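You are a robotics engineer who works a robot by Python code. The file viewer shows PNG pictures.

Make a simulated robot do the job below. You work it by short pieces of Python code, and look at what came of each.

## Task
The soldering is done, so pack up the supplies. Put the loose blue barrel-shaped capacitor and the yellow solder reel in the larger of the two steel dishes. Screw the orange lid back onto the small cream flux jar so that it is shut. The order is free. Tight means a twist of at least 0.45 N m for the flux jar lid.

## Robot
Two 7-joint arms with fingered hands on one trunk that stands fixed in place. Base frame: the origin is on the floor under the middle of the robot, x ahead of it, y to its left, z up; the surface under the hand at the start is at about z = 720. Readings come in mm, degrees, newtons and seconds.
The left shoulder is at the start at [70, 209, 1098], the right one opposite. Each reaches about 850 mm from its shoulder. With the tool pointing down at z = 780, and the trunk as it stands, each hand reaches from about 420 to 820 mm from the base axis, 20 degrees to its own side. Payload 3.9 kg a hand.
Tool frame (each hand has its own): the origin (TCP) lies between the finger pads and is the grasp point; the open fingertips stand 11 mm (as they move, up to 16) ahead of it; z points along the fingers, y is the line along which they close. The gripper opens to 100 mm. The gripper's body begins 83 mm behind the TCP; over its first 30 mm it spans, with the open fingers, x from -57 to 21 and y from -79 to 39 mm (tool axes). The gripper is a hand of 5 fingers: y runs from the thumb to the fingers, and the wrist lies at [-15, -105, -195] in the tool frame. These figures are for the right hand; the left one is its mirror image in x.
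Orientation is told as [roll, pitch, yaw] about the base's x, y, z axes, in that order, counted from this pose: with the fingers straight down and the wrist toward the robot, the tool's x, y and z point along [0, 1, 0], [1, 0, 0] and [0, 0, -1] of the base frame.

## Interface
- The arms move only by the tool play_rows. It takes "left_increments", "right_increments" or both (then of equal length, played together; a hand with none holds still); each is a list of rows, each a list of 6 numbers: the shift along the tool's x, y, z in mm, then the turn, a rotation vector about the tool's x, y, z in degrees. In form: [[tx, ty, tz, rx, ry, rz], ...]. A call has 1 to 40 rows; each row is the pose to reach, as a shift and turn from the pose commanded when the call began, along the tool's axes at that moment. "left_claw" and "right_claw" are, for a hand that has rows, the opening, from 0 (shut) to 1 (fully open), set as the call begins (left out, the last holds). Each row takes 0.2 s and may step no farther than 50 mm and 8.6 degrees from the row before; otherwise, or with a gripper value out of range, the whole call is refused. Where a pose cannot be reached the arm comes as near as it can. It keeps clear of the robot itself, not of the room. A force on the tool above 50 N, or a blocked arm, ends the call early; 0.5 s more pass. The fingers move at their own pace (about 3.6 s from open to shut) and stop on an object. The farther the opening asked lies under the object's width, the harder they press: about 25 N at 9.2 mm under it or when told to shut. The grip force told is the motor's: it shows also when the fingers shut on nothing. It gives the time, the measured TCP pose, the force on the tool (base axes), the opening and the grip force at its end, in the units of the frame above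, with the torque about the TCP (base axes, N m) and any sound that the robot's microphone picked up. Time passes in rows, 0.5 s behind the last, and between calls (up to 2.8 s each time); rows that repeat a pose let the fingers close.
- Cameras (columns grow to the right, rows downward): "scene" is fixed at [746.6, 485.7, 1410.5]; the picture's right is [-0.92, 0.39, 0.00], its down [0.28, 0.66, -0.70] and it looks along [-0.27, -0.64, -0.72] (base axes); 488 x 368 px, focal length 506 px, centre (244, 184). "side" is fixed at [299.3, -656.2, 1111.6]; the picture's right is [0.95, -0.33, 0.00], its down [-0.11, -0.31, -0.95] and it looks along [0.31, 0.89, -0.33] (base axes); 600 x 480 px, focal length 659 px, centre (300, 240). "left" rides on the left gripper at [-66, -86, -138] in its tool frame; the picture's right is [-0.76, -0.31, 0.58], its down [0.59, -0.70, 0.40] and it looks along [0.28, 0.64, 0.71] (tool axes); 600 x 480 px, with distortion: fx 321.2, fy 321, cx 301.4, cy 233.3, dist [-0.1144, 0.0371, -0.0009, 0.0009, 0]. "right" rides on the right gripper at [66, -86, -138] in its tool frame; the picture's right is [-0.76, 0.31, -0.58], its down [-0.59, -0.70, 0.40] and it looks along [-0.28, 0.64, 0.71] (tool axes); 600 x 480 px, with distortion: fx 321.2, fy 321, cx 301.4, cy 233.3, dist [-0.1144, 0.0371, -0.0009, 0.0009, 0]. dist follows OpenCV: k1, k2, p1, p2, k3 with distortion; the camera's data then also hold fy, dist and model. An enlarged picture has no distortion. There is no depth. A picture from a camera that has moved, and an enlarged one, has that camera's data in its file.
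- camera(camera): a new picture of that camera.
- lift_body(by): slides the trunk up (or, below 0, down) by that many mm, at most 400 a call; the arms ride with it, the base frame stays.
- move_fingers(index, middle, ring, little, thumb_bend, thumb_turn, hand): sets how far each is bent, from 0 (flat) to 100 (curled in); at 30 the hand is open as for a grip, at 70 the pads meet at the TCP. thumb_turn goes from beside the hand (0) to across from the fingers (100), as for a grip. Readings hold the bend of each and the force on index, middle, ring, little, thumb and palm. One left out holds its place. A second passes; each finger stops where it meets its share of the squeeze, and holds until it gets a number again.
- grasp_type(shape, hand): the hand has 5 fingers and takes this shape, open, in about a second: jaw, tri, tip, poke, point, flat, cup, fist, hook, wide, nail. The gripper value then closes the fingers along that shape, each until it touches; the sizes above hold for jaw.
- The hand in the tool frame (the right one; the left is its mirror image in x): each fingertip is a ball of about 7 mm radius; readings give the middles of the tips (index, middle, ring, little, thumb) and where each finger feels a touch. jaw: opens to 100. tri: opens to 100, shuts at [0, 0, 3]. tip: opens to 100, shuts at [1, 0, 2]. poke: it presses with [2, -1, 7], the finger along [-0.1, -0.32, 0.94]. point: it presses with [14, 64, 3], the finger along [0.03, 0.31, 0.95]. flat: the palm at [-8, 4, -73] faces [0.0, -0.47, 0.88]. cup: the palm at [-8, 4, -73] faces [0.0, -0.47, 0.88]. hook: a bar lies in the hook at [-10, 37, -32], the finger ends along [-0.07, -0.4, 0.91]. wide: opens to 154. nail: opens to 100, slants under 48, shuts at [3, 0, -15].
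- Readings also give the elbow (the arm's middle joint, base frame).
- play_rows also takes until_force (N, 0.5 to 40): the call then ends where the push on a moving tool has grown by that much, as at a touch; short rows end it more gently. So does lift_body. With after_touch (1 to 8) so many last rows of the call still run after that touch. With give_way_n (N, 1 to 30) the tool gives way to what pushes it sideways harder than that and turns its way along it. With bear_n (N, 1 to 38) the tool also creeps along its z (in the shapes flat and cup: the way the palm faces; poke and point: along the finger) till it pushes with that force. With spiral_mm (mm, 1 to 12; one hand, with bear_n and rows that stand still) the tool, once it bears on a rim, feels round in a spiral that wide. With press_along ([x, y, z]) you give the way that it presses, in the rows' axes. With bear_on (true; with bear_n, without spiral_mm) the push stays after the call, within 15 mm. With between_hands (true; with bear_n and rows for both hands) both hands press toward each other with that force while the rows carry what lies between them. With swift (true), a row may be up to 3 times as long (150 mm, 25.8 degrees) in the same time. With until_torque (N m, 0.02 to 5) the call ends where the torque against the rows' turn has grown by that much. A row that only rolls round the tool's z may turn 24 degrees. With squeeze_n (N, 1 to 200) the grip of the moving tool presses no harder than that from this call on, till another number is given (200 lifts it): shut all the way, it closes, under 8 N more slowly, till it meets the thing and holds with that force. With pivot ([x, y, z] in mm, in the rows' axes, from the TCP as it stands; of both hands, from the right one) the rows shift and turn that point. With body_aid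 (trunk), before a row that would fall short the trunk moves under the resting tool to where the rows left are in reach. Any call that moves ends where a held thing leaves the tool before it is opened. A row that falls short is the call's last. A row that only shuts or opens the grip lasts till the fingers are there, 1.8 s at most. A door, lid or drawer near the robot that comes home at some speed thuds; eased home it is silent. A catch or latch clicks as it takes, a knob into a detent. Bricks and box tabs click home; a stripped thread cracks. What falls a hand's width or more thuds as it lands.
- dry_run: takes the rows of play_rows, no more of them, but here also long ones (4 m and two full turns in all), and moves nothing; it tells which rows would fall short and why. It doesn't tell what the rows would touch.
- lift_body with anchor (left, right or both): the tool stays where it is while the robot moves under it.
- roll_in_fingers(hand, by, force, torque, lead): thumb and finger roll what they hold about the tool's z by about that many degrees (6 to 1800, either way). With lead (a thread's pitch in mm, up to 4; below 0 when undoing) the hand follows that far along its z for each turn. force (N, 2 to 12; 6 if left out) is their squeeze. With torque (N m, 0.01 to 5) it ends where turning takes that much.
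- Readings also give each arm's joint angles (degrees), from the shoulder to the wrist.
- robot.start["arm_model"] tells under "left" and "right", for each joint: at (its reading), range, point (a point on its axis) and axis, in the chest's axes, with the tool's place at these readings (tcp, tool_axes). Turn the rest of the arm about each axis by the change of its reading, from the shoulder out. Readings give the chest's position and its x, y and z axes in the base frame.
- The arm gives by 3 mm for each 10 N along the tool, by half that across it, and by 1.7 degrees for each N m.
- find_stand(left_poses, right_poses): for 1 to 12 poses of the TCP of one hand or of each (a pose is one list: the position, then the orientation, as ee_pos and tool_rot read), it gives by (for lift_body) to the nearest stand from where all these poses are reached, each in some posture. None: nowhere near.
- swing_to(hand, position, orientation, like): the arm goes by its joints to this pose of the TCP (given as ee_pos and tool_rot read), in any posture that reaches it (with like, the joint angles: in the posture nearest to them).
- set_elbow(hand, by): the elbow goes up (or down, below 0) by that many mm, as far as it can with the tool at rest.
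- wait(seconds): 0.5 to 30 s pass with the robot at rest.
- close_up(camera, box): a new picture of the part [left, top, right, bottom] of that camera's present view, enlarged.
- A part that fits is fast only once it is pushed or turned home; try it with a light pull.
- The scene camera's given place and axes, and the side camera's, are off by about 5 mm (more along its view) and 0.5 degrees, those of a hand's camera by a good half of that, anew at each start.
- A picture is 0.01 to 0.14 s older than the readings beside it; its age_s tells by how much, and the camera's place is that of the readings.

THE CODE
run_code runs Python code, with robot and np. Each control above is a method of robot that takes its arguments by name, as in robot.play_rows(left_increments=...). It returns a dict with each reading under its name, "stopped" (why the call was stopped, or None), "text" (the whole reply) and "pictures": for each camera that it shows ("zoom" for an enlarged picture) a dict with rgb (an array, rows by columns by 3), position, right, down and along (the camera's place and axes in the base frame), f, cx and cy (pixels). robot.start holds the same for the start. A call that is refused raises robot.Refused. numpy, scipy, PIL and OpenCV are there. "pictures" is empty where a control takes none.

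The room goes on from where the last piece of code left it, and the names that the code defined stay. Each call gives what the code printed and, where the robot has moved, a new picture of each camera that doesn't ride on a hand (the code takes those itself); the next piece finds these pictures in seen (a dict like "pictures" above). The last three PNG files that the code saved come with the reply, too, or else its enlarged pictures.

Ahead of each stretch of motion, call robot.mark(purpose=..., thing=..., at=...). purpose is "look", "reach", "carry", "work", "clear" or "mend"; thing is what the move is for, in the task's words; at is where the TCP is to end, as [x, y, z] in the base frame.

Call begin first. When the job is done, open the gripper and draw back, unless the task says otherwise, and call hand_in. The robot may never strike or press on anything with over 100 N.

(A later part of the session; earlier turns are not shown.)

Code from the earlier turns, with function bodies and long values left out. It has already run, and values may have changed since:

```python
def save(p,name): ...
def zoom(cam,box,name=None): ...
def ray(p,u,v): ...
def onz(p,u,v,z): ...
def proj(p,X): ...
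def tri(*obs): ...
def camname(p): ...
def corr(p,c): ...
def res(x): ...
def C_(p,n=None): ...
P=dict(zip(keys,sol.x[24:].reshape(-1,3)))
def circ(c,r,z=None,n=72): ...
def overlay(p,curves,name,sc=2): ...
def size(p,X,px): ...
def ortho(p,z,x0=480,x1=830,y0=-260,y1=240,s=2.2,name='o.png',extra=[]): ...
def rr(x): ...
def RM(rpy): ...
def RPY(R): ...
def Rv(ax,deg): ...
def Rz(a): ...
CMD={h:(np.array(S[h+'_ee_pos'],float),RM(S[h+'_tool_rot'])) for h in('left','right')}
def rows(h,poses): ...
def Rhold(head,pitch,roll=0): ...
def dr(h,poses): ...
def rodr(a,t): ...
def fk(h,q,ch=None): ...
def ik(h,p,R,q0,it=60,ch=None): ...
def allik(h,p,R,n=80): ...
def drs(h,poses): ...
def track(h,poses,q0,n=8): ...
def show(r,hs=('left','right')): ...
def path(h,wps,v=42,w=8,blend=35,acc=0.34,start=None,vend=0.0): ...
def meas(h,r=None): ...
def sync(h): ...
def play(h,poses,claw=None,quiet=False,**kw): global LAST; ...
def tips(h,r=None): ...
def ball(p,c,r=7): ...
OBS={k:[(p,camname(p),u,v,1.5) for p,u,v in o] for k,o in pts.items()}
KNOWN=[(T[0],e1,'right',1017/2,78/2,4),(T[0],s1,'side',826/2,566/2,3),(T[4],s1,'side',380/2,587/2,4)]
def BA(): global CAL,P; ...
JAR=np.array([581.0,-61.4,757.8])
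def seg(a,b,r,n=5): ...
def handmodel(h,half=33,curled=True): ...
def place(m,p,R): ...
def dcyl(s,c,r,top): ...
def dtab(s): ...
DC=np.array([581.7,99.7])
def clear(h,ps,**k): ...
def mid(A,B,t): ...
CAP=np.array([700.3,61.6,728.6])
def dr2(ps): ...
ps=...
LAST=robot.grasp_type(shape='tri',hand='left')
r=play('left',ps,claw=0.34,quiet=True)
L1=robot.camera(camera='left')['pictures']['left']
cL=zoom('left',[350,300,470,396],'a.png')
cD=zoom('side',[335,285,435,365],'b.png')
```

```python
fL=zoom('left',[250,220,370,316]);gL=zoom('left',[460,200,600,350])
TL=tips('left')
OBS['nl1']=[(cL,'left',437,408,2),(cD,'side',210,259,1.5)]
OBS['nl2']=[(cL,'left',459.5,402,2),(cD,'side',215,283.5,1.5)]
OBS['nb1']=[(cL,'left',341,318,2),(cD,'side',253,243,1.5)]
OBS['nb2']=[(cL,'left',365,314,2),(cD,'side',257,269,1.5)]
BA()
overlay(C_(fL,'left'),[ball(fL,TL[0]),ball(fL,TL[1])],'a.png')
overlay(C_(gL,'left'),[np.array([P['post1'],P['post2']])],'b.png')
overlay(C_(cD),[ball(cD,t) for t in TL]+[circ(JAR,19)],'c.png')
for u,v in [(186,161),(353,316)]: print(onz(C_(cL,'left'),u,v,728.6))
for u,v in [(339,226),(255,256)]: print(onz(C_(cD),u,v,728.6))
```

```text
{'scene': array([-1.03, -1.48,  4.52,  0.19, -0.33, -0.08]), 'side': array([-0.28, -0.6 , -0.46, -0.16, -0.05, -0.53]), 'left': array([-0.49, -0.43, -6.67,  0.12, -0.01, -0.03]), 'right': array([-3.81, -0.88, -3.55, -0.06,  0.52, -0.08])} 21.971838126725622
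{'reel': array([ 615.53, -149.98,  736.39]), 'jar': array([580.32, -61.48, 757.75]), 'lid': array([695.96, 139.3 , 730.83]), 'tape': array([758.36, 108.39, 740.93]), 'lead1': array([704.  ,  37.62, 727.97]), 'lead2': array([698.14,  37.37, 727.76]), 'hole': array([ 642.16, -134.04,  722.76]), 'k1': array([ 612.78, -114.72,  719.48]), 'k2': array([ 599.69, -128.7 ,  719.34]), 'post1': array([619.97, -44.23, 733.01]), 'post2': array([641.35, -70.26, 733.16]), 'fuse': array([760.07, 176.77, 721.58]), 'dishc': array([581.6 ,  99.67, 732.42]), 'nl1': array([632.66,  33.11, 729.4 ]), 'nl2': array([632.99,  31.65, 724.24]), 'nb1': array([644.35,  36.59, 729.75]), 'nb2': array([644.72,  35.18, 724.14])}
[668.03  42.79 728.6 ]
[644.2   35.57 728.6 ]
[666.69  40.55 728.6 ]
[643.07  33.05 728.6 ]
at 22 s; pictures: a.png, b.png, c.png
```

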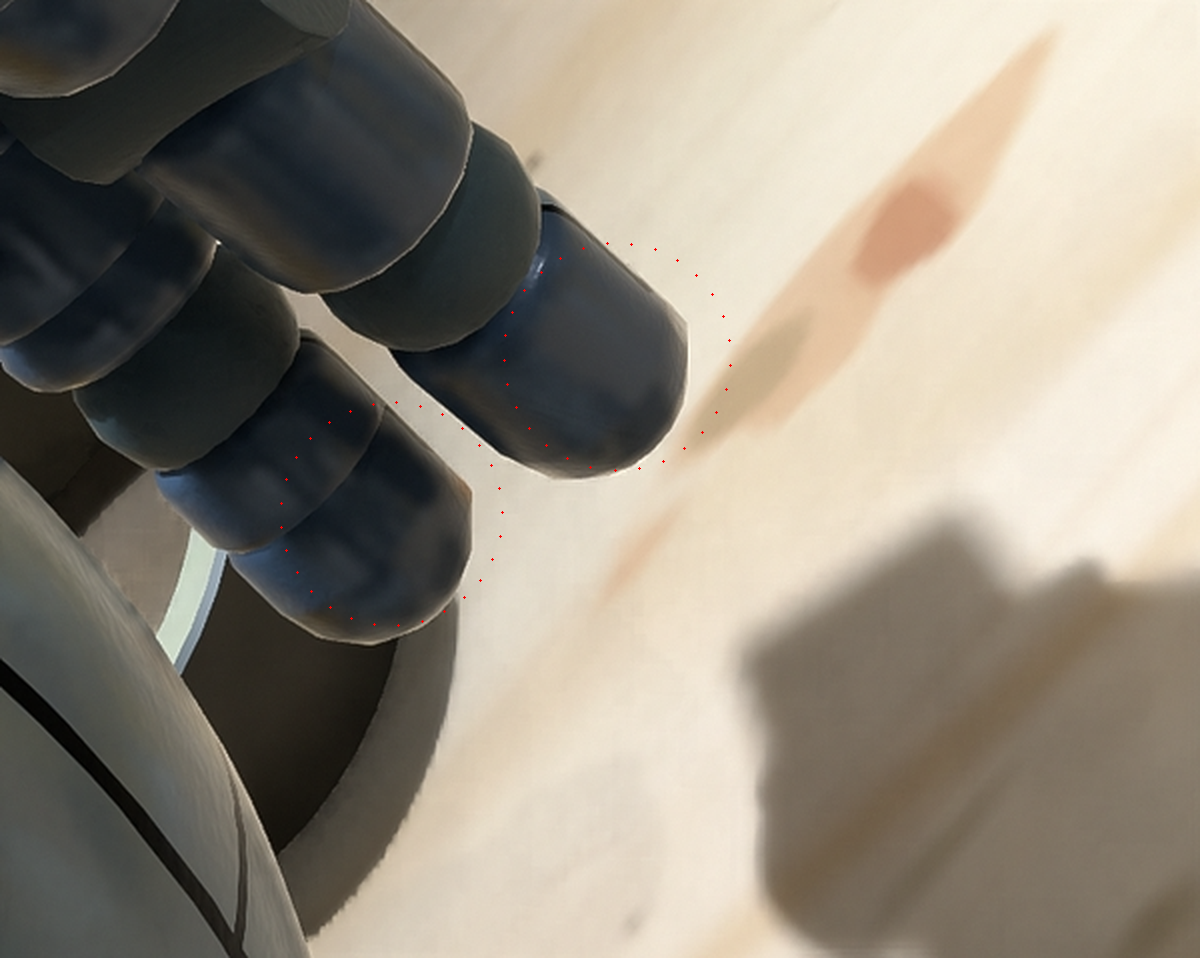

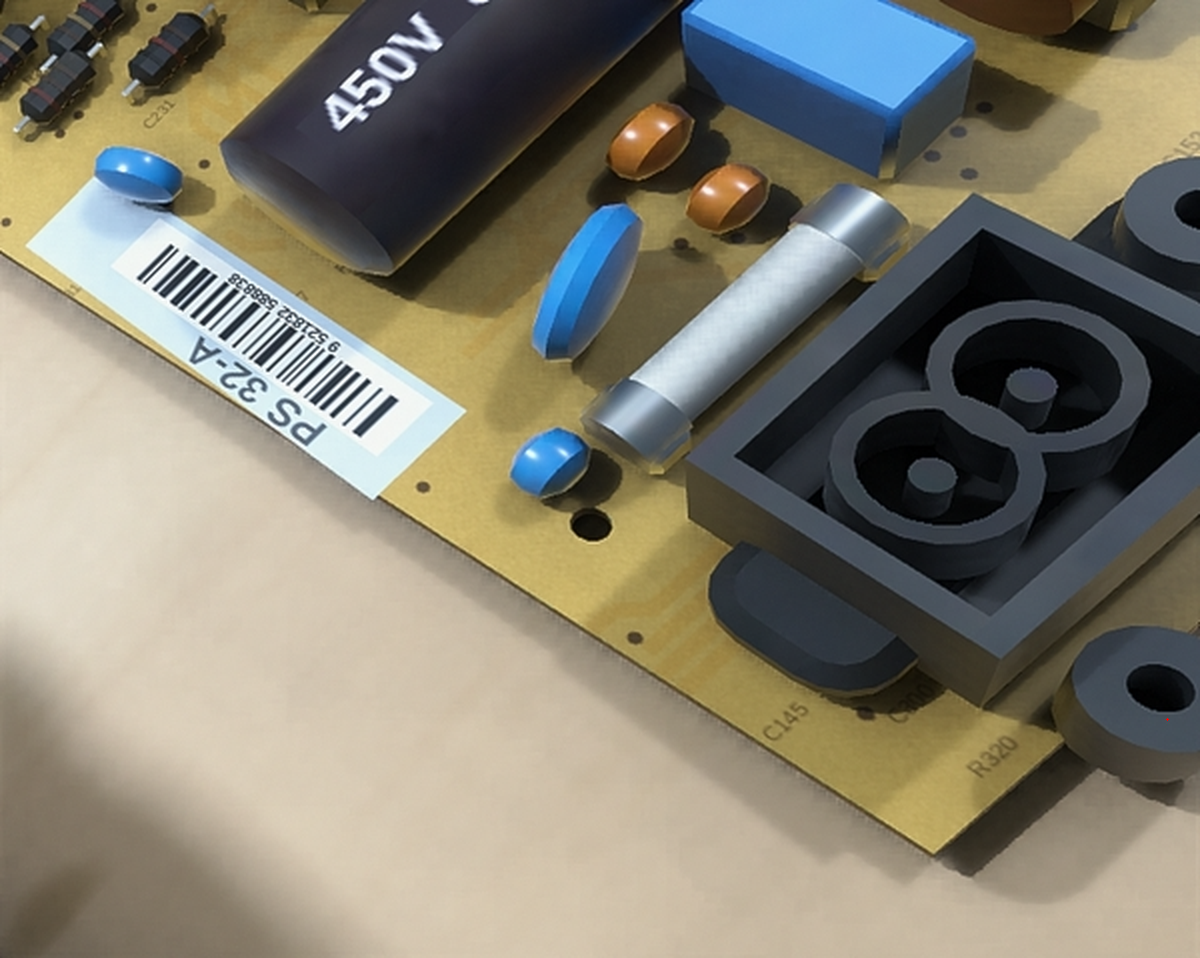

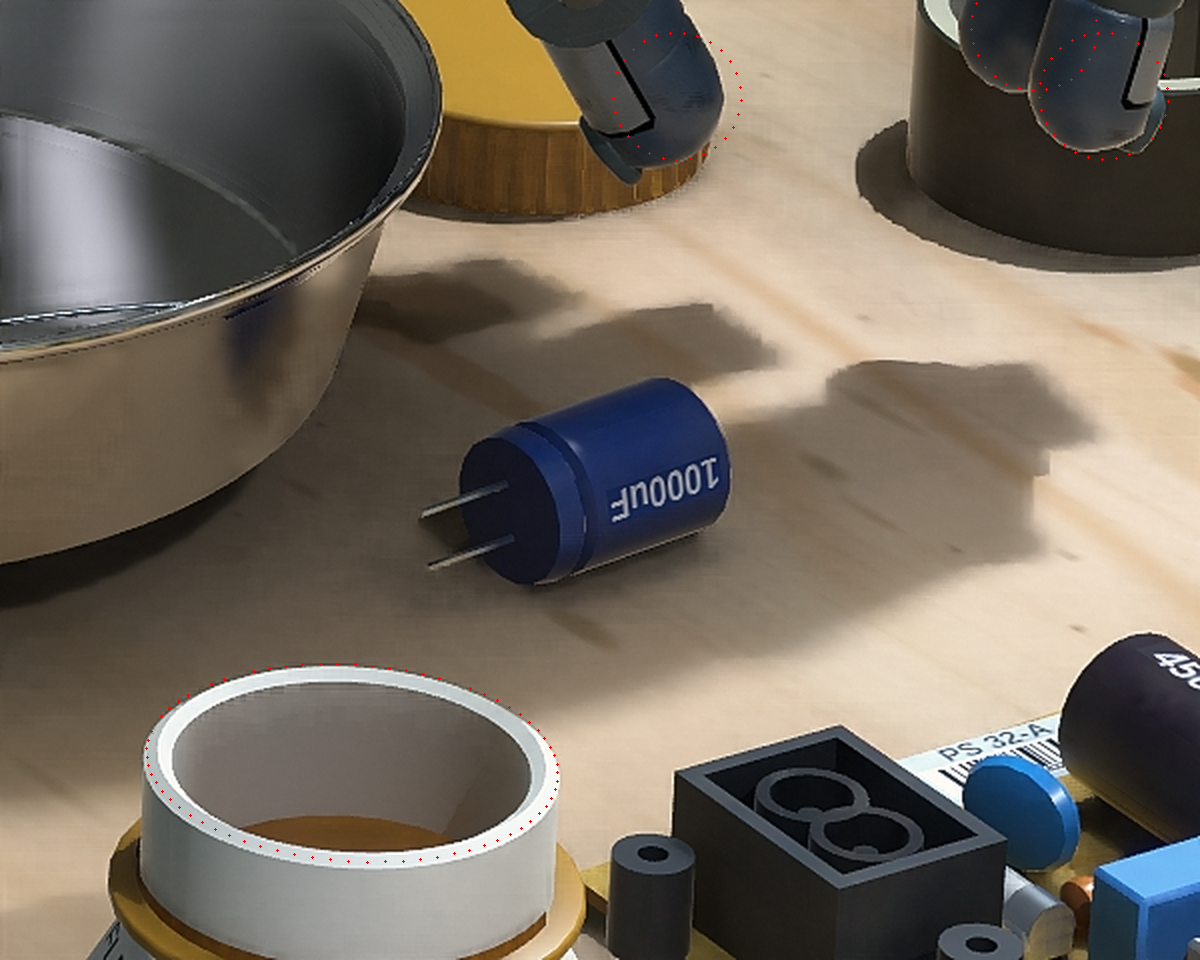

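```python
KNOWN+=[(TL[0],fL,'left',578/2,368/2,3),(TL[1],fL,'left',363/2,533/2,3),(TL[0],cD,'side',1091/2,90/2,3),(TL[4],cD,'side',662/2,105/2,5)]
OBS['post1'].append((gL,'left',1160/2,688/2,2));OBS['post2'].append((gL,'left',1204/2,208/2,4))
OBS['jar'].append((cD,'side',350/2,760/2,1.5))
BA()
b=(P['nb1']+P['nb2'])/2;a=b-(P['nl1']+P['nl2'])/2;a[2]=0;a/=np.linalg.norm(a);dd=np.cross([0,0,1],a)
print(b,np.degrees(np.arctan2(a[1],a[0])))
def ring(c,a,r):
    u=np.cross(a,[0,0,1.]);t=np.linspace(0,2*np.pi,40)[:,None];return c+r*(u*np.cos(t)+np.array([0,0,1.])*np.sin(t))
overlay(C_(cL,'left'),[ring(b,a,8),ring(b+25*a,a,8)],'a.png')
overlay(C_(L1,'left'),[circ([*DC,761],75.3,n=200)],'b.png')
CAP=b+12.5*a
Rc=RM([0,0,28])@Rv([0,1,0],6); print('lean',-Rc[:,2])
g=CAP-4.7*dd;g[2]=733
sync('left')
ps=path('left',[(g+[3,-3,36],Rc),(g+[1,-1,20],Rc)],blend=10,v=25)
print(g,drs('left',ps+[(g,Rc)]))
def trimodel(half):
    s=[]
    for x,x2 in((-9,-11),(9,10)): s+=seg([x,half,4],[x,half+4,-8],7.5,3)+seg([x,half+4,-8],[x2,half*.35+29,-30],8.5)+seg([x2,half*.35+29,-30],[x2,30,-70],10)
    s+=seg([0,-half,2.4],[0,-half-10,-14],8.5)+seg([0,-half-10,-14],[-2,-half/2-32,-48],9,8)+seg([-2,-half/2-32,-48],[-6,-25,-90],14)
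    s+=seg([28,28,-70],[27,30,-33],9)+seg([27,30,-33],[25,0,-35],8)+seg([25,0,-35],[24,-16,-40],7)
    s+=seg([46,24,-74],[43,22,-43],8.5)+seg([43,22,-43],[34,-16,-48],7.5)
    for x in(42,17,-6): s+=seg([x,22,-75],[x,-50,-115],15)
    s+=seg([15,-60,-135],[15,-105,-195],45)+seg([-66,-86,-138],[-40,-95,-150],22,2)
    return np.array(s)
def ddish(s):
    r=np.linalg.norm(s[:,:2]-DC,axis=1);A=np.array([64,731.]);B=np.array([75.3,761.]);q=np.c_[r,s[:,2]]
    t=np.clip((q-A)@(B-A)/((B-A)@(B-A)),0,1);dv=np.linalg.norm(q-A-t[:,None]*(B-A),axis=1)-s[:,3];return round(dv.min(),1),int(dv.argmin())
for p,R in ps+[(g,Rc)]: s=place(trimodel(27),p,R);print(np.round(p),ddish(s),round(dcyl(s,JAR,26,758)),round(dtab(s),1))
```

```text
{'scene': array([-1.44, -2.22, 10.53,  0.14, -0.42, -0.01]), 'side': array([ 0.09, -1.15, -2.4 , -0.2 , -0.03, -0.58]), 'left': array([ 1.94,  0.34, -5.67,  0.56, -0.1 ,  0.12]), 'right': array([-3.32, -1.31, -1.39, -0.15,  0.52, -0.07])} 33.442637132206045
{'reel': array([ 616.44, -150.68,  736.27]), 'jar': array([581.33, -62.34, 757.94]), 'lid': array([696.43, 137.16, 731.55]), 'tape': array([758.39, 106.15, 741.8 ]), 'lead1': array([704.29,  35.91, 728.51]), 'lead2': array([698.46,  35.68, 728.29]), 'hole': array([ 642.92, -134.84,  722.73]), 'k1': array([ 613.72, -115.6 ,  719.46]), 'k2': array([ 600.64, -129.5 ,  719.27]), 'post1': array([621.01, -45.51, 733.22]), 'post2': array([642.26, -71.25, 733.31]), 'fuse': array([759.96, 174.13, 722.53]), 'dishc': array([582.47,  98.39, 732.88]), 'nl1': array([632.79,  31.36, 729.98]), 'nl2': array([633.14,  29.94, 724.79]), 'nb1': array([644.33,  34.7 , 730.41]), 'nb2': array([644.74,  33.33, 724.78])}
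[644.54  34.01 727.59] 16.205079160724953
lean [ 0.05 -0.09  0.99]
[657.85  32.99 733.  ] every row is in reach
[697.  60. 763.] (np.float64(10.2), 28) 111 31.5
[692.  56. 764.] (np.float64(9.3), 28) 103 32.2
[684.  49. 765.] (np.float64(9.1), 27) 91 33.3
[675.  42. 767.] (np.float64(10.6), 26) 77 34.5
[667.  35. 768.] (np.float64(13.0), 26) 65 35.5
[661.  31. 765.] (np.float64(14.2), 26) 56 32.4
[659.  32. 756.] (np.float64(13.4), 27) 53 23.8
[659.  32. 753.] (np.float64(13.0), 28) 53 20.6
[658.  33. 733.] (np.float64(3.4), 53) 43 0.6
at 22 s; pictures: scene, side, a.png, b.png
```

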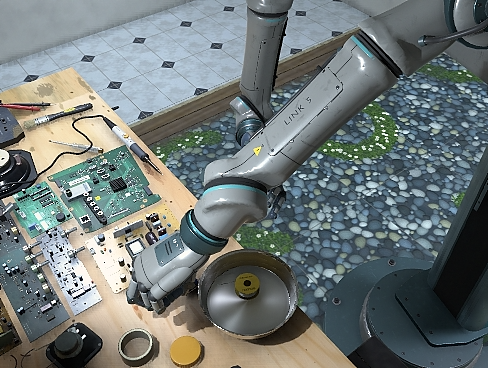

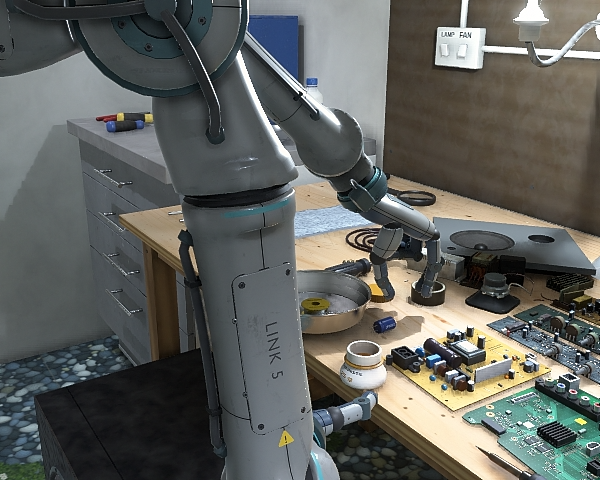

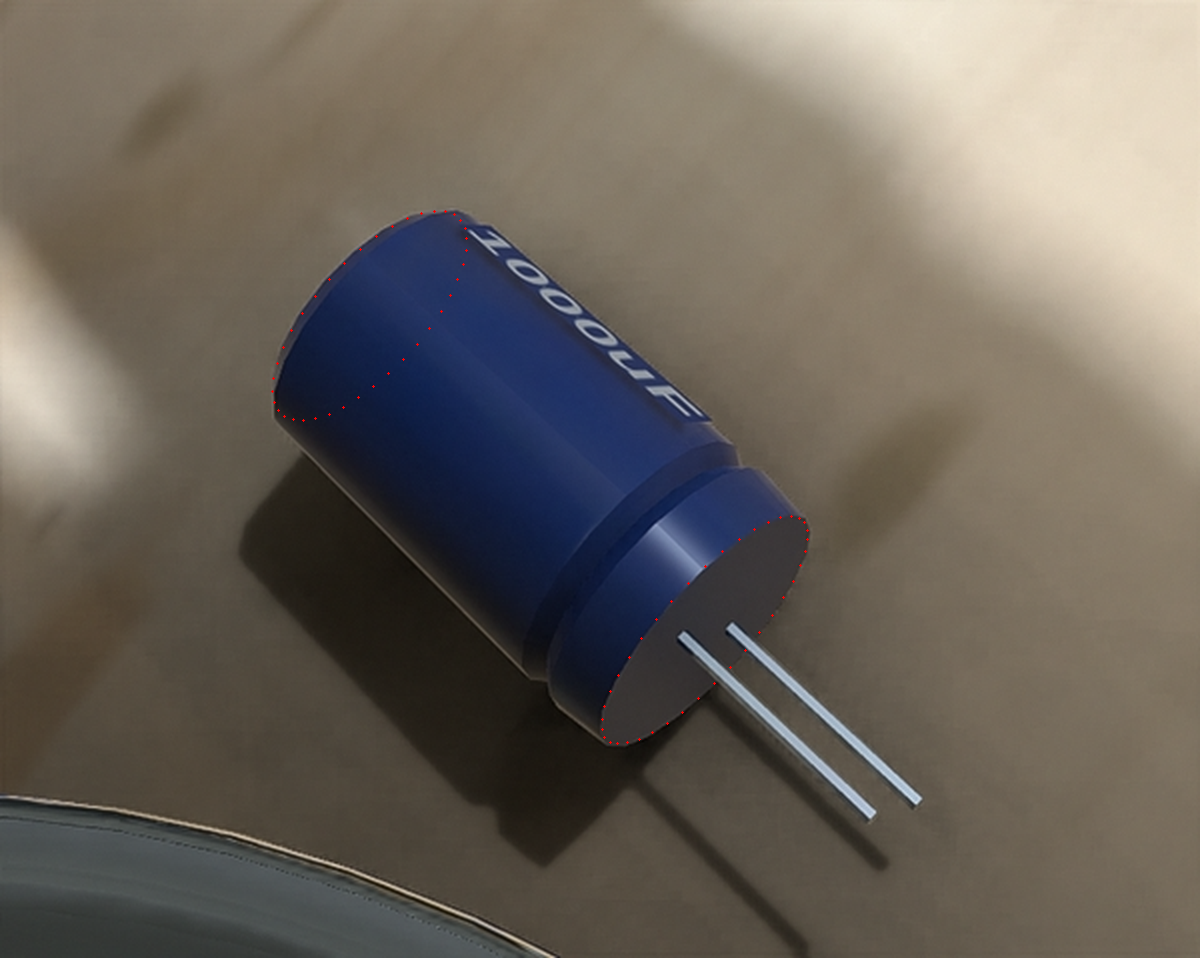

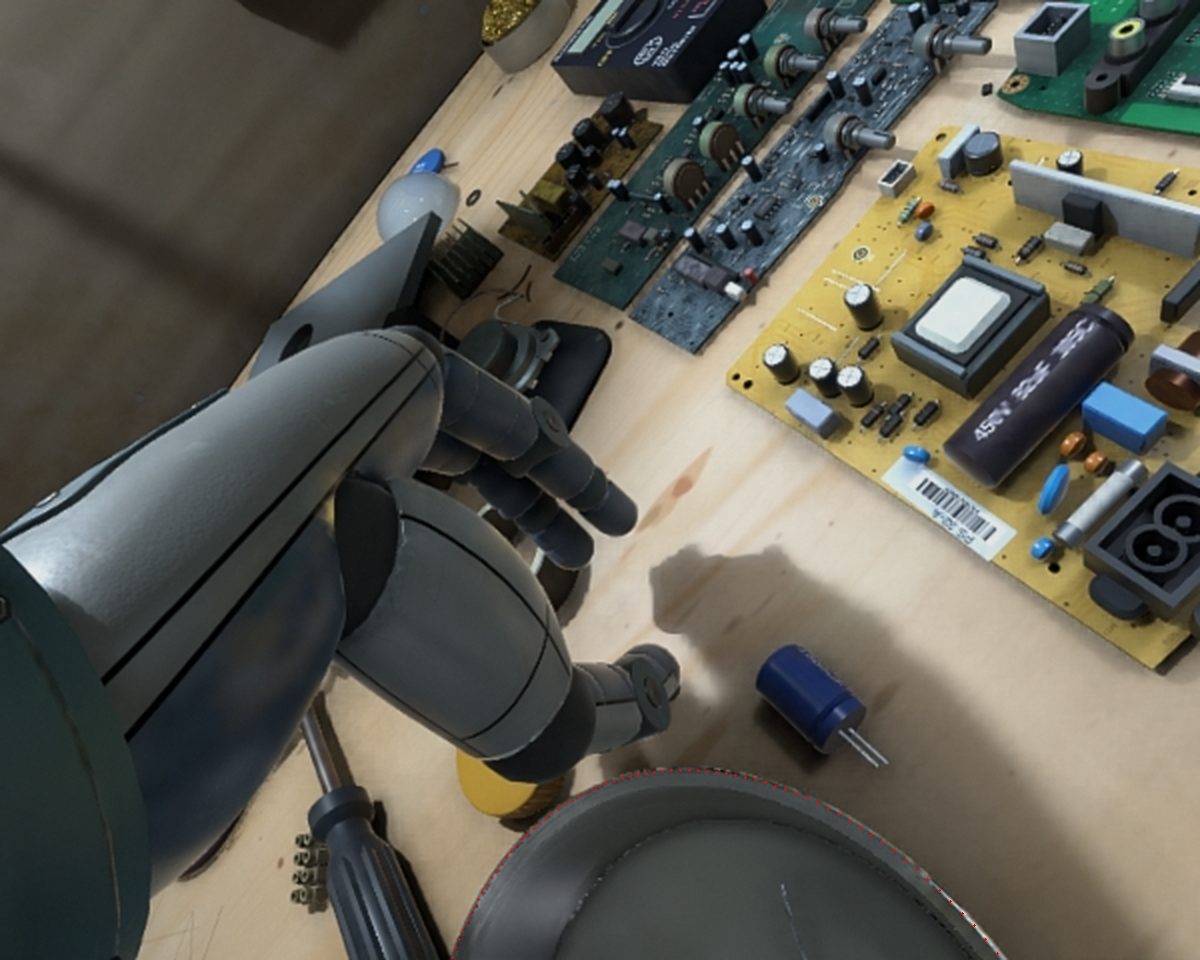

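```python
g[2]=733.5
robot.mark(purpose='reach',thing='blue capacitor',at=g.tolist())
r=play('left',ps,claw=0.38,quiet=True);show(r)
TL2=tips('left');print(TL2)
L2=robot.camera(camera='left')['pictures']['left']
h1=zoom('left',[225,205,425,365])
overlay(C_(h1,'left'),[ring(b,a,8),ring(b+25*a,a,8)]+[ball(h1,TL2[i]) for i in(0,1,4)],'a.png')
s1=zoom('side',[315,235,465,355],'b.png')
```

```text
t 26.6 stopped: None chest [-1.5, 0.3, 1099.4]
  left {'ee_pos': [659.3, 33.0, 754.1], 'tool_rot': [5.7, 0.1, 28.0], 'wrist_force': [0.4, 0.3, -0.5], 'wrist_torque': [-0.01, 0.03, 0.0], 'finger_gap': 37.7, 'grip_force': 0.0, 'shape': 'tri', 'bend': [55.0, 55.0, 94.0, 96.0, 55.0, 100.0], 'finger forces': [0.1, 0.0, 0.0, 0.0, 0.0, 0.1], 'fingertips': [[-8.9, 25.9, 3.8], [9.3, 26.3, 3.7], [24.0, -16.2, -40.3], [33.7, -15.8, -49.4], [-0.1, -27.5, 2.7]], 'joint angles': [103.0, -6.9, 34.0, 61.2, -70.8, -64.0, 115.8], 'elbow': [350.8, 157.6, 1141.4]}
  right {'ee_pos': [527.8, -92.6, 741.6], 'tool_rot': [-83.3, 0.2, 120.2], 'wrist_force': [-0.5, 0.9, -0.6], 'wrist_torque': [-0.03, 0.0, -0.03], 'finger_gap': 96.3, 'grip_force': 0.1, 'shape': 'fingers', 'bend': [38.0, 6.0, 6.0, 4.0, 12.0, 100.0], 'finger forces': [0.1, 0.0, 0.0, 0.1, 0.0, 0.0], 'fingertips': [[6.5, 46.6, 3.7], [-11.4, 95.9, -14.4], [-31.5, 87.7, -19.6], [-51.8, 71.2, -34.9], [1.1, -64.9, 1.3]], 'joint angles': [98.1, 7.3, -4.9, 92.5, -108.8, 105.3, -113.0], 'elbow': [354.9, -246.9, 1108.7]}
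  * left joints allow a turn about the tool's z of [110.0, -30.0]
[[686.14  37.67 749.39]
 [678.    53.84 751.3 ]
 [635.73  42.98 796.61]
 [631.99  50.9  806.63]
 [634.94  20.24 751.45]]
at 27 s; pictures: scene, side, a.png, b.png
```

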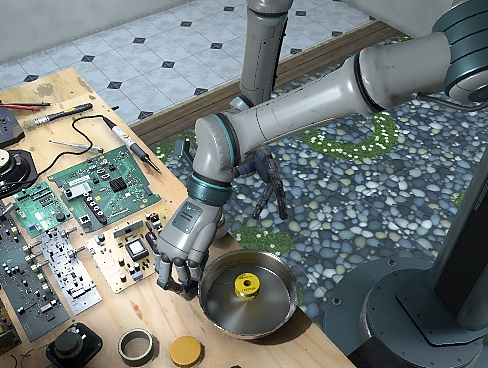

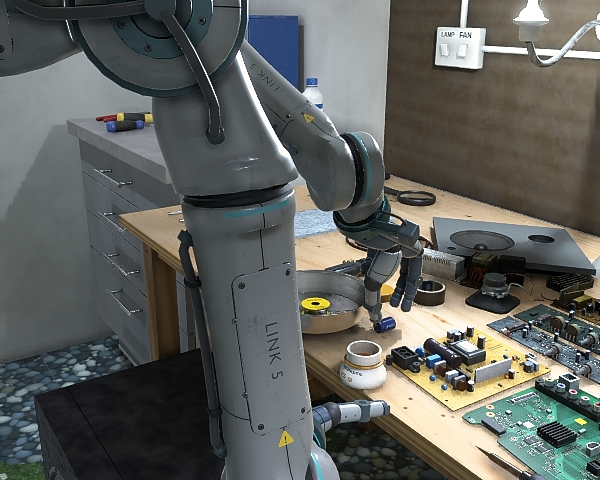

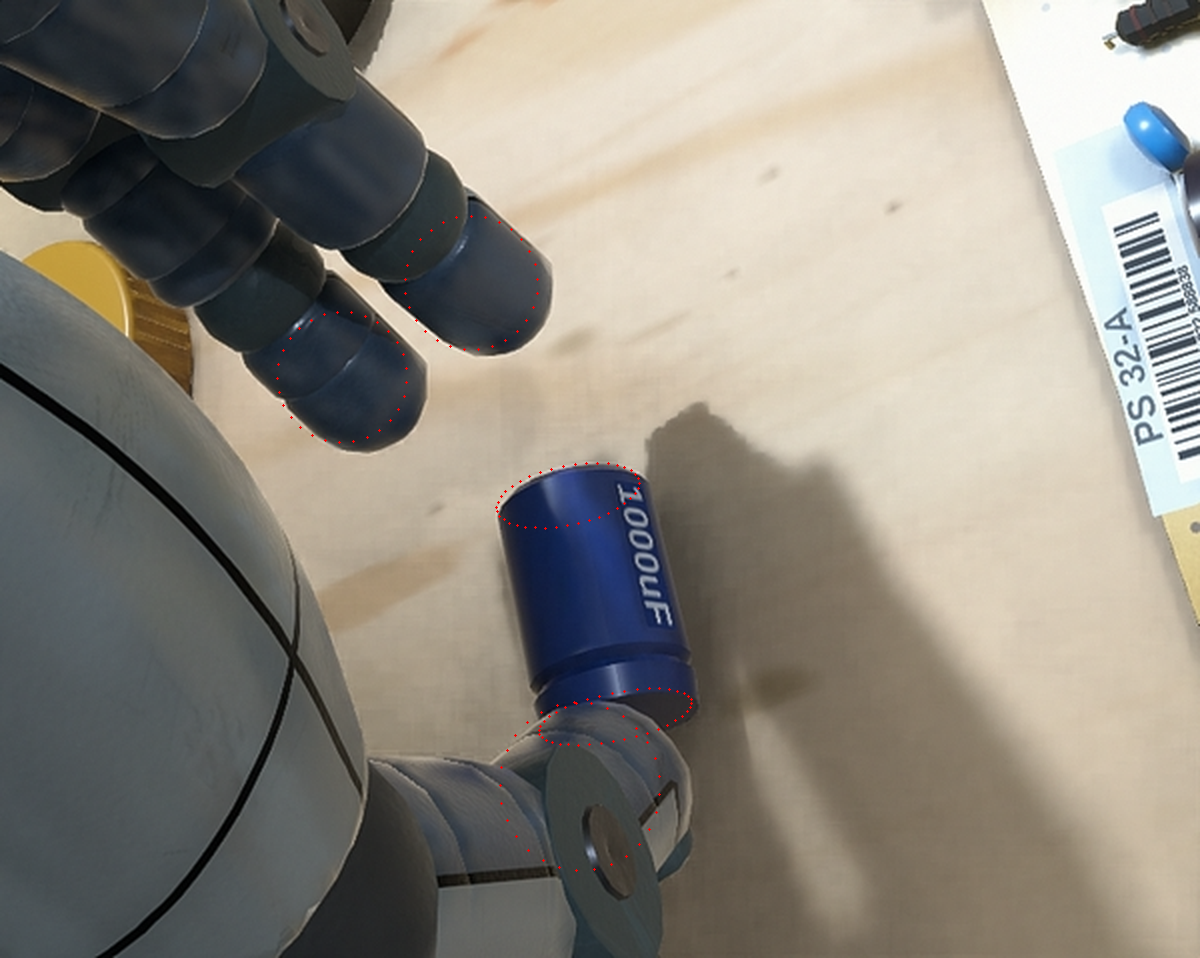

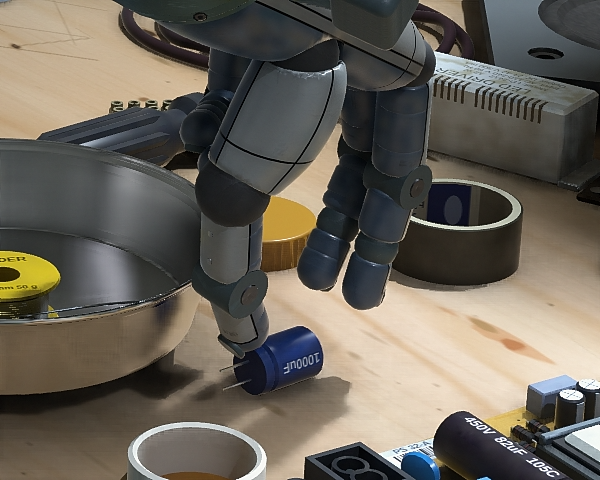

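```python
sync('left');Rc=CMD['left'][1]
g=CAP-4.1*dd+0.5*a;g[2]=733.6
robot.mark(purpose='reach',thing='blue capacitor',at=g.tolist())
r=play('left',path('left',[(g,Rc)],v=9),until_force=3)
print(tips('left'))
h1=zoom('left',[225,205,425,365],'c.png')
if not r['stopped'] and max(r['left_finger forces'])<0.4:
    r=play('left',[CMD['left']],claw=0,squeeze_n=6)
    print(tips('left'))
h2=zoom('left',[225,205,425,365],'a.png')
s1=zoom('side',[325,260,455,364],'b.png')
```

```text
t 28.2 stopped: None chest [0.9, 0.1, 1098.4]
  left {'ee_pos': [658.5, 33.6, 734.0], 'tool_rot': [5.8, 0.2, 27.9], 'wrist_force': [-0.5, 0.3, 0.3], 'wrist_torque': [-0.04, 0.04, -0.01], 'finger_gap': 37.7, 'grip_force': 0.1, 'shape': 'tri', 'bend': [55.0, 55.0, 94.0, 96.0, 55.0, 100.0], 'finger forces': [0.1, 0.0, 0.0, 0.0, 0.0, 0.1], 'fingertips': [[-8.9, 25.9, 3.8], [9.3, 26.3, 3.7], [24.0, -16.2, -40.3], [33.7, -15.8, -49.4], [-0.1, -27.5, 2.7]], 'joint angles': [100.3, -7.1, 33.6, 59.5, -72.7, -63.2, 116.4], 'elbow': [357.3, 159.2, 1122.8]}
  * left joints allow a turn about the tool's z of [110.0, -30.0]
[[685.34  38.23 729.23]
 [677.23  54.41 731.17]
 [635.05  43.59 776.58]
 [631.35  51.51 786.61]
 [634.11  20.88 731.4 ]]
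t 29.9 stopped: None chest [1.0, 0.1, 1098.4]
  left {'ee_pos': [658.6, 33.5, 734.1], 'tool_rot': [5.8, 0.2, 27.9], 'wrist_force': [0.9, 0.0, 0.0], 'mean force': [-0.15, -0.19, 0.18], 'wrist_torque': [-0.01, 0.03, 0.02], 'finger_gap': 22.9, 'grip_force': 5.5, 'shape': 'tri', 'bend': [65.0, 62.0, 96.0, 99.0, 60.0, 100.0], 'finger forces': [2.8, 2.1, 0.0, 0.0, 5.4, 0.1], 'fingertips': [[-9.0, 14.3, 3.5], [8.8, 17.9, 3.6], [24.2, -17.7, -45.3], [31.6, -16.8, -54.3], [-0.1, -19.4, 2.9]], 'touch': [[-5.7, 10.3, 3.9], [9.7, 11.4, 3.9], None, None, [-0.1, -14.6, 3.0]], 'joint angles': [100.3, -7.1, 33.6, 59.6, -72.7, -63.2, 116.4], 'elbow': [357.3, 159.2, 1122.8]}
  * left joints allow a turn about the tool's z of [110.0, -30.0]
[[675.25  32.58 729.66]
 [670.14  49.93 731.35]
 [633.98  42.53 781.68]
 [631.79  48.67 791.37]
 [641.36  24.59 731.27]]
at 30 s; pictures: scene, side, c.png, a.png, b.png
```

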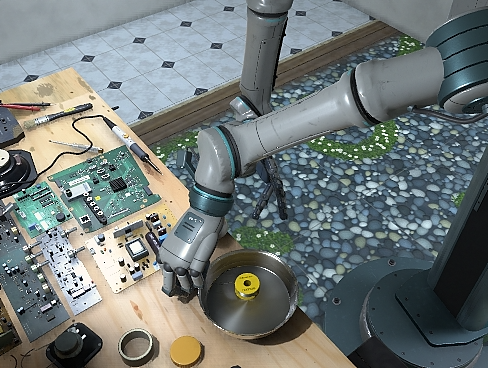

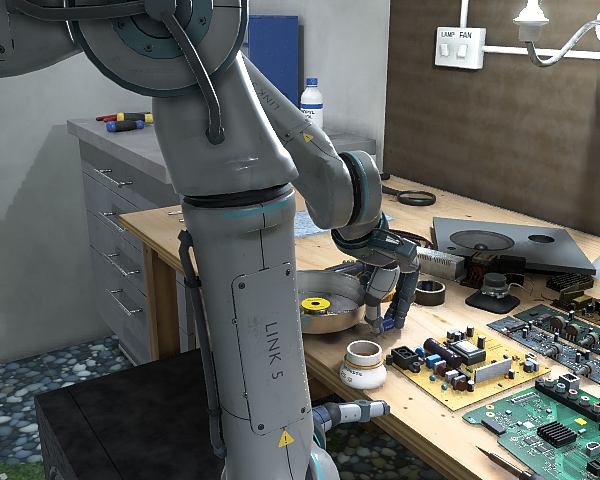

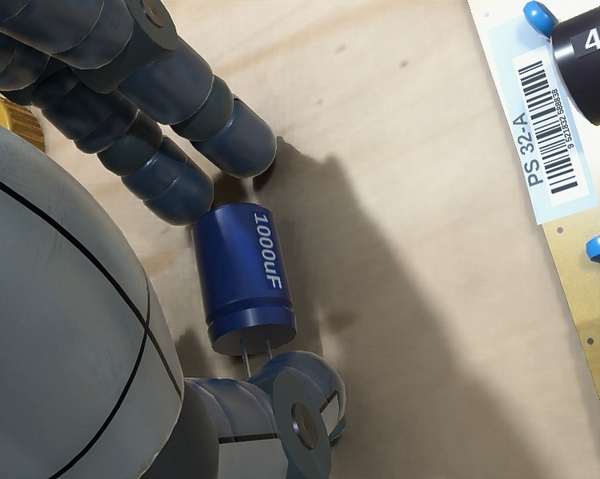

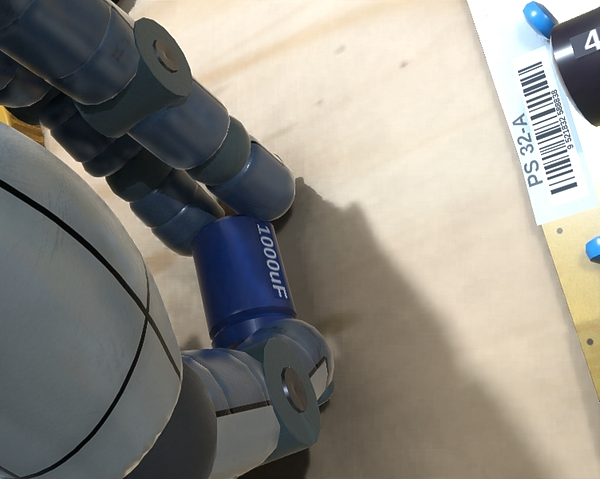

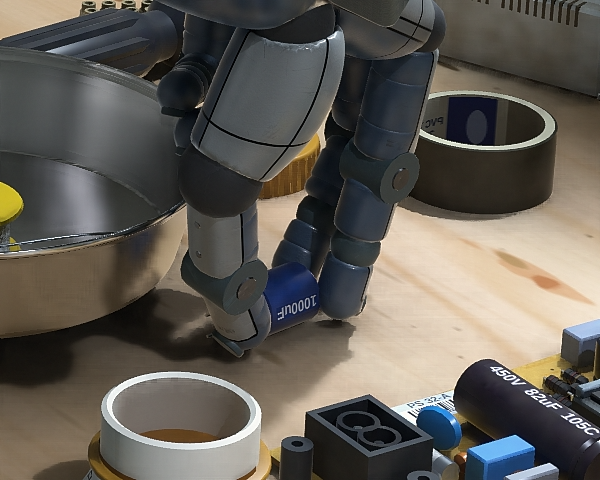

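```python
sync('left');p0,Rc=CMD['left']
d=np.array([571,124,753.])
ps=path('left',[(p0+[3,-3,58],Rc),(d+[0,0,42],Rc),(d,Rc)],blend=24,v=30,vend=0.05)
print(len(ps),drs('left',ps))
print([ddish(np.r_[place(trimodel(19),p,R),[[*(p+R@[4,0,6]),13]]])[0] for p,R in ps+[(d-[0,0,7],Rc)]],ddish(place(trimodel(27),d-[0,0,7],Rc)))
LID=np.array([696.4,137.4,732])
for yaw in range(-90,91,10):
    s=place(trimodel(34),LID,RM([0,0,yaw]))
    sd=min(np.linalg.norm(s[:,:3]-c[:3],axis=1).__sub__(s[:,3]+c[3]).min() for c in seg([640,203,733],[718,227,733],13,12))
    print(yaw,ddish(s),round(dcyl(s,P['tape'],26,741.8),1),round(sd,1))
```

```text
11 every row is in reach
[np.float64(10.3), np.float64(12.8), np.float64(13.9), np.float64(13.1), np.float64(20.0), np.float64(31.6), np.float64(46.8), np.float64(35.2), np.float64(26.1), np.float64(22.0), np.float64(20.2), np.float64(16.9)] (np.float64(13.5), 13)
-90 (np.float64(18.5), 8) 15.9 17.6
-80 (np.float64(25.8), 8) 12.3 16.0
-70 (np.float64(33.1), 8) 6.1 15.8
-60 (np.float64(33.4), 39) 0.8 16.7
-50 (np.float64(25.7), 39) -2.8 19.0
-40 (np.float64(18.5), 39) -4.1 22.4
-30 (np.float64(11.2), 35) -2.8 26.9
-20 (np.float64(4.2), 34) -3.6 32.3
-10 (np.float64(-1.9), 34) -4.0 38.8
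0 (np.float64(-6.4), 34) -1.8 39.8
10 (np.float64(-9.0), 34) 2.4 36.1
20 (np.float64(-8.6), 34) 7.9 33.4
30 (np.float64(-7.8), 34) 14.4 31.6
40 (np.float64(-4.0), 34) 21.2 30.8
50 (np.float64(1.4), 34) 27.8 29.5
60 (np.float64(8.1), 34) 33.9 25.9
70 (np.float64(13.0), 58) 39.1 22.6
80 (np.float64(13.1), 58) 33.4 20.5
90 (np.float64(12.4), 66) 27.5 19.4
at 30 s; pictures: scene, side
```

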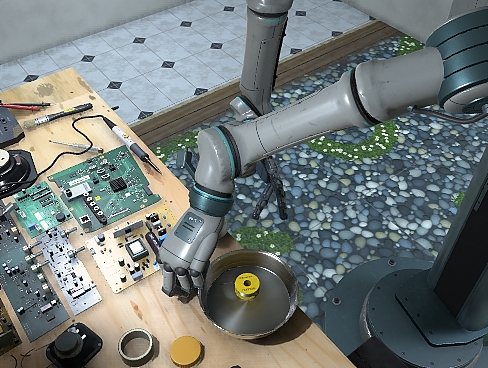

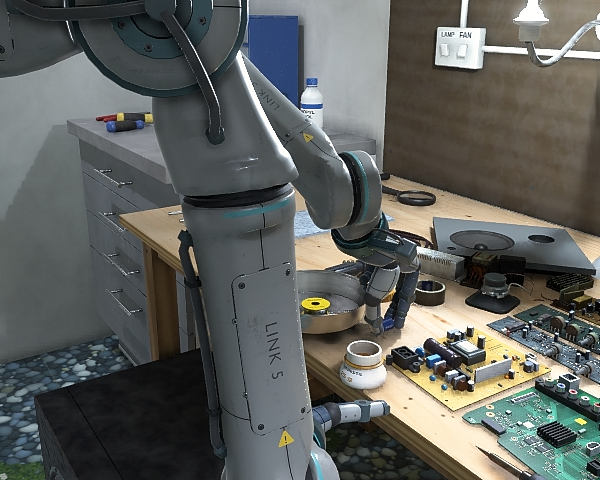

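```python
robot.mark(purpose='carry',thing='blue capacitor',at=[571,124,747])
r=play('left',ps)
if not r['stopped'] and r['left_finger_gap']>15:
    sync('left')
    r=play('left',[(CMD['left'][0]-[0,0,z],CMD['left'][1]) for z in np.arange(1.5,10.6,1.5)],until_force=1.5)
    print(tips('left'))
L3=robot.camera(camera='left')['pictures']['left'];save(L3,'a.png')
s1=zoom('side',[280,235,410,339],'b.png')
```

```text
t 32.6 stopped: None chest [-0.1, -1.0, 1098.5]
  left {'ee_pos': [569.8, 121.8, 753.5], 'tool_rot': [6.0, 0.3, 27.9], 'wrist_force': [0.3, 1.1, -0.4], 'wrist_torque': [-0.01, 0.02, -0.01], 'finger_gap': 20.8, 'grip_force': 6.2, 'shape': 'tri', 'bend': [64.0, 62.0, 100.0, 100.0, 60.0, 100.0], 'finger forces': [3.8, 2.3, 0.1, 0.0, 6.3, 0.0], 'fingertips': [[-9.0, 14.3, 3.5], [10.0, 17.9, 2.9], [23.1, -20.5, -53.7], [32.5, -17.6, -62.5], [-0.5, -21.3, 3.1]], 'touch': [[-6.0, 9.9, 3.2], [10.1, 11.8, 4.3], None, None, [0.0, -14.6, 3.2]], 'joint angles': [118.4, 5.9, 27.4, 97.3, -87.6, -57.5, 134.9], 'elbow': [335.8, 222.3, 1211.1]}
  * left joints allow a turn about the tool's z of [170.0, -80.0]
t 34.3 stopped: stopped in row 6 (left hand): the force on the tool changed by as much as was asked; the commanded pose now lies on the row's line, as far along as the tool got chest [-0.4, -0.9, 1098.4]
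  left {'ee_pos': [570.7, 121.4, 747.4], 'tool_rot': [6.0, 0.4, 27.9], 'wrist_force': [0.5, -0.2, 0.8], 'wrist_torque': [0.01, -0.04, -0.03], 'finger_gap': 21.3, 'grip_force': 5.8, 'shape': 'tri', 'bend': [64.0, 62.0, 100.0, 100.0, 60.0, 100.0], 'finger forces': [4.1, 2.1, 0.0, 0.1, 6.5, 0.0], 'fingertips': [[-9.0, 14.3, 3.5], [10.0, 17.9, 2.9], [23.2, -18.5, -55.4], [32.5, -17.6, -62.5], [-0.6, -20.7, 2.9]], 'touch': [[-7.2, 10.1, 3.2], [9.3, 11.5, 3.1], None, None, [-1.3, -14.9, 3.3]], 'joint angles': [117.7, 5.4, 27.0, 96.8, -88.2, -57.0, 135.4], 'elbow': [338.0, 220.6, 1207.5]}
  * left joints allow a turn about the tool's z of [170.0, -80.0]
  * stopped in row 6 (left hand) the force on the tool changed by as much as was asked; the commanded pose now lies on the row's line, as far along as the tool got
[[587.33 120.49 742.88]
 [581.71 138.83 745.44]
 [546.62 128.2  805.05]
 [543.48 136.17 813.08]
 [552.53 111.45 744.6 ]]
at 34 s; pictures: scene, side, a.png, b.png
```

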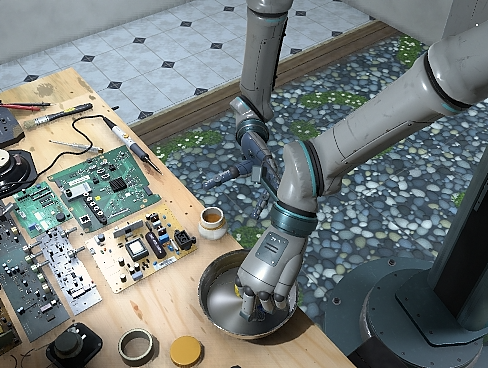

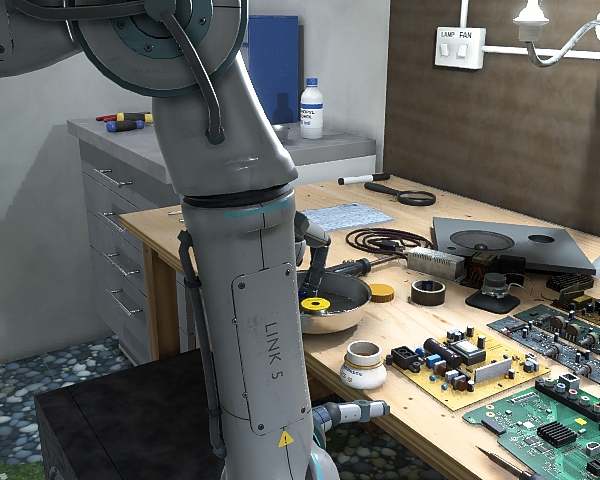

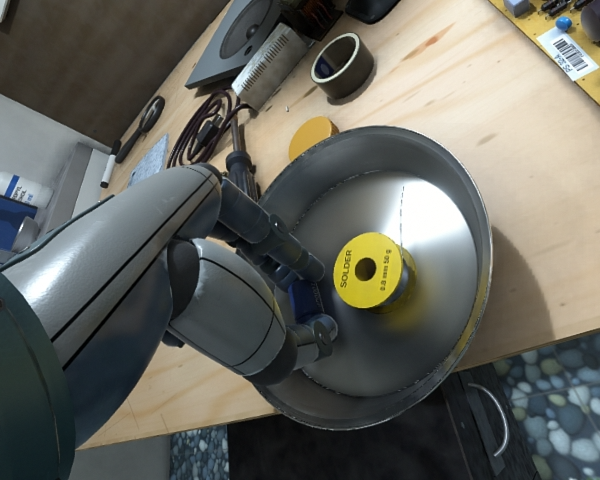

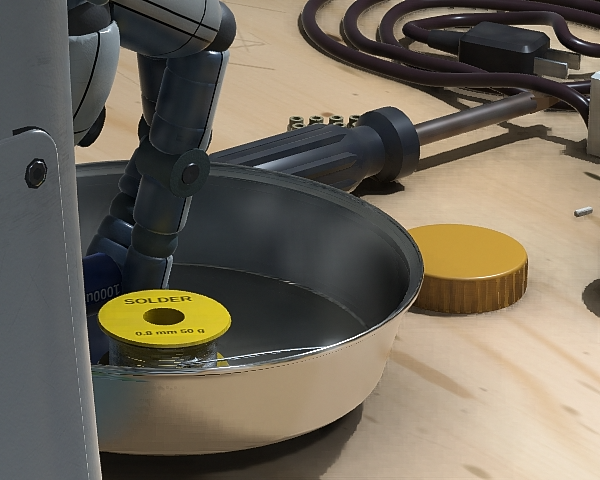

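```python
sync('left');sync('right');p0,Rc=CMD['left']
JAR=np.array([581.3,-62.3,757.9])
for yl,yj in [(62,62),(66,66),(62,45),(70,70),(-72,45)]:
    ys=list(range(yj-15,-150,-15))
    t=dr2([(p0+[0,0,50],Rc),(LID+[0,0,60],RM([0,0,yl])),(LID,RM([0,0,yl])),(LID+[0,0,70],RM([0,0,yl])),(JAR+[0,0,45],RM([0,0,yj])),(JAR,RM([0,0,yj]))]+[(JAR,RM([0,0,y])) for y in ys])
    print(yl,yj,t,list(enumerate(ys,7)))
```

```text
62 62 ['left hand would fall short: row 19, 20 (row 19: the arm is stretched; short by 2.0 mm and 8.0 degrees; no clear posture reaches the last pose from here; it does with the tool turned by [-7.0, -29.0, 0.0] degrees about the base axes; with body_aid the robot looks for a place from which the rows are in reach)'] [(7, 47), (8, 32), (9, 17), (10, 2), (11, -13), (12, -28), (13, -43), (14, -58), (15, -73), (16, -88), (17, -103), (18, -118), (19, -133), (20, -148)]
66 66 ['left hand would fall short: row 19, 20 (row 19: the arm is stretched; short by 1.0 mm and 5.0 degrees; no clear posture reaches the last pose from here; it does with the tool turned by [-5.0, -30.0, 0.0] degrees about the base axes; with body_aid the robot looks for a place from which the rows are in reach)'] [(7, 51), (8, 36), (9, 21), (10, 6), (11, -9), (12, -24), (13, -39), (14, -54), (15, -69), (16, -84), (17, -99), (18, -114), (19, -129), (20, -144)]
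62 45 ['left hand would fall short: row 18 (row 18: the arm is stretched; short by 1.0 mm and 12.0 degrees; no clear posture reaches the last pose from here; it does with the tool turned by [0.0, -30.0, 0.0] degrees about the base axes; with body_aid the robot looks for a place from which the rows are in reach)'] [(7, 30), (8, 15), (9, 0), (10, -15), (11, -30), (12, -45), (13, -60), (14, -75), (15, -90), (16, -105), (17, -120), (18, -135)]
70 70 ['left hand would fall short: row 20 (row 20: the arm is stretched; short by 2.0 mm and 16.0 degrees; no clear posture reaches the last pose from here; it does with the tool turned by [-3.0, -30.0, 0.0] degrees about the base axes; with body_aid the robot looks for a place from which the rows are in reach)'] [(7, 55), (8, 40), (9, 25), (10, 10), (11, -5), (12, -20), (13, -35), (14, -50), (15, -65), (16, -80), (17, -95), (18, -110), (19, -125), (20, -140)]
-72 45 ['left hand would fall short: row 3, 18 (row 3: the arm is stretched; short by 10.0 mm and 0.0 degrees; no clear posture reaches the last pose from here; it does with the tool turned by [0.0, -30.0, 0.0] degrees about the base axes; with body_aid the robot looks for a place from which the rows are in reach)'] [(7, 30), (8, 15), (9, 0), (10, -15), (11, -30), (12, -45), (13, -60), (14, -75), (15, -90), (16, -105), (17, -120), (18, -135)]
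at 34 s; pictures: scene, side
```

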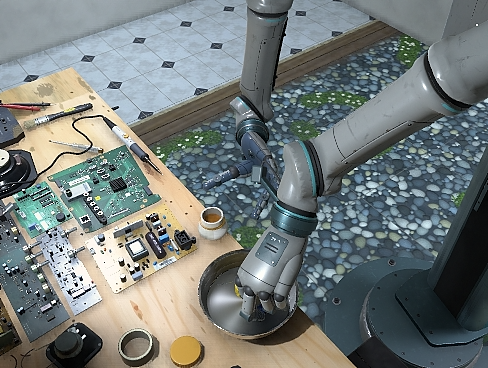

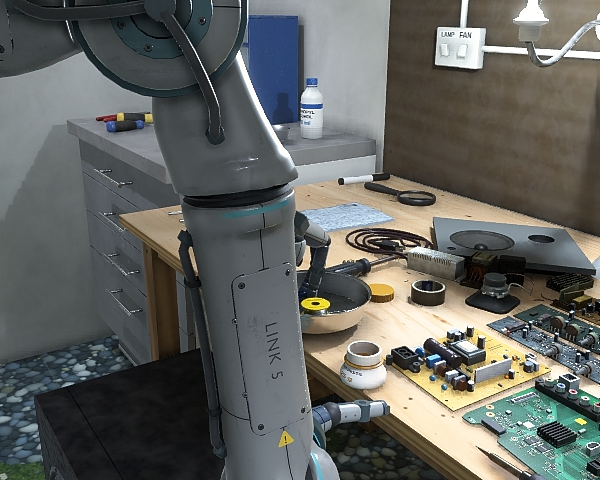

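```python
robot.mark(purpose='clear',thing='blue capacitor',at=p0.tolist())
r=play('left',[CMD['left']],claw=0.34,quiet=True);print(r['left_finger_gap'],r['left_finger forces'])
Rl=RM([0,0,64])
ps=path('left',[(p0+[0,0,48],Rc),(LID+[0,0,62],Rl),(LID+[0,0,20],Rl)],blend=24,v=32)
print(drs('left',ps),[float(ddish(place(trimodel(34),p,R))[0]) for p,R in ps])
robot.mark(purpose='reach',thing='orange lid',at=LID.tolist())
r=play('left',ps,claw=0.55,quiet=True);show(r)
TL3=tips('left');print(TL3)
L4=robot.camera(camera='left')['pictures']['left'];save(L4,'c.png')
h3=zoom('left',[225,205,425,365])
overlay(C_(h3,'left'),[circ(LID,22),circ(LID,22,720)]+[ball(h3,TL3[i]) for i in(0,1,4)],'a.png')
s3=zoom('side',[330,240,430,320])
overlay(C_(s3),[circ(LID,22),circ(LID,22,720)]+[ball(s3,TL3[i]) for i in(0,1,4)],'b.png')
```

```text
33.0 [0.0, 0.1, 0.0, 0.0, 0.0, 0.0]
every row is in reach [14.6, 21.1, 27.5, 21.9, 30.2, 23.0, 22.4, 16.8, 13.3, 11.7]
t 38.0 stopped: None chest [-0.1, -0.9, 1098.6]
  left {'ee_pos': [695.7, 139.5, 753.4], 'tool_rot': [-0.3, -0.2, 64.3], 'wrist_force': [0.3, -0.2, 0.0], 'wrist_torque': [-0.04, 0.0, -0.03], 'finger_gap': 52.1, 'grip_force': 0.0, 'shape': 'tri', 'bend': [48.0, 48.0, 94.0, 96.0, 50.0, 100.0], 'finger forces': [0.1, 0.0, 0.0, 0.0, 0.0, 0.0], 'fingertips': [[-9.2, 35.3, 4.6], [9.0, 34.8, 3.6], [23.3, -15.9, -40.1], [34.0, -15.2, -49.1], [-0.6, -34.9, 2.7]], 'joint angles': [95.7, -5.1, 27.7, 41.6, -51.7, -77.7, 132.2], 'elbow': [356.3, 169.7, 1100.7]}
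  right {'ee_pos': [527.9, -92.4, 741.5], 'tool_rot': [-83.3, 0.2, 120.2], 'wrist_force': [0.0, -0.7, 0.4], 'wrist_torque': [0.01, -0.03, 0.02], 'finger_gap': 96.3, 'grip_force': 0.1, 'shape': 'fingers', 'bend': [38.0, 6.0, 6.0, 4.0, 12.0, 100.0], 'finger forces': [0.0, 0.0, 0.0, 0.0, 0.0, 0.0], 'fingertips': [[6.5, 46.6, 3.7], [-11.4, 95.9, -14.4], [-31.5, 87.7, -19.6], [-51.8, 71.2, -34.9], [1.1, -64.9, 1.3]], 'joint angles': [98.2, 7.3, -5.0, 92.6, -108.8, 105.3, -113.0], 'elbow': [354.9, -246.9, 1108.7]}
  * left joints allow a turn about the tool's z of [70.0, -10.0]
[[719.33 167.32 748.97]
 [702.7  174.76 749.87]
 [667.56 135.24 793.32]
 [658.17 140.51 802.27]
 [681.12 107.79 750.58]]
at 38 s; pictures: scene, side, c.png, a.png, b.png
```

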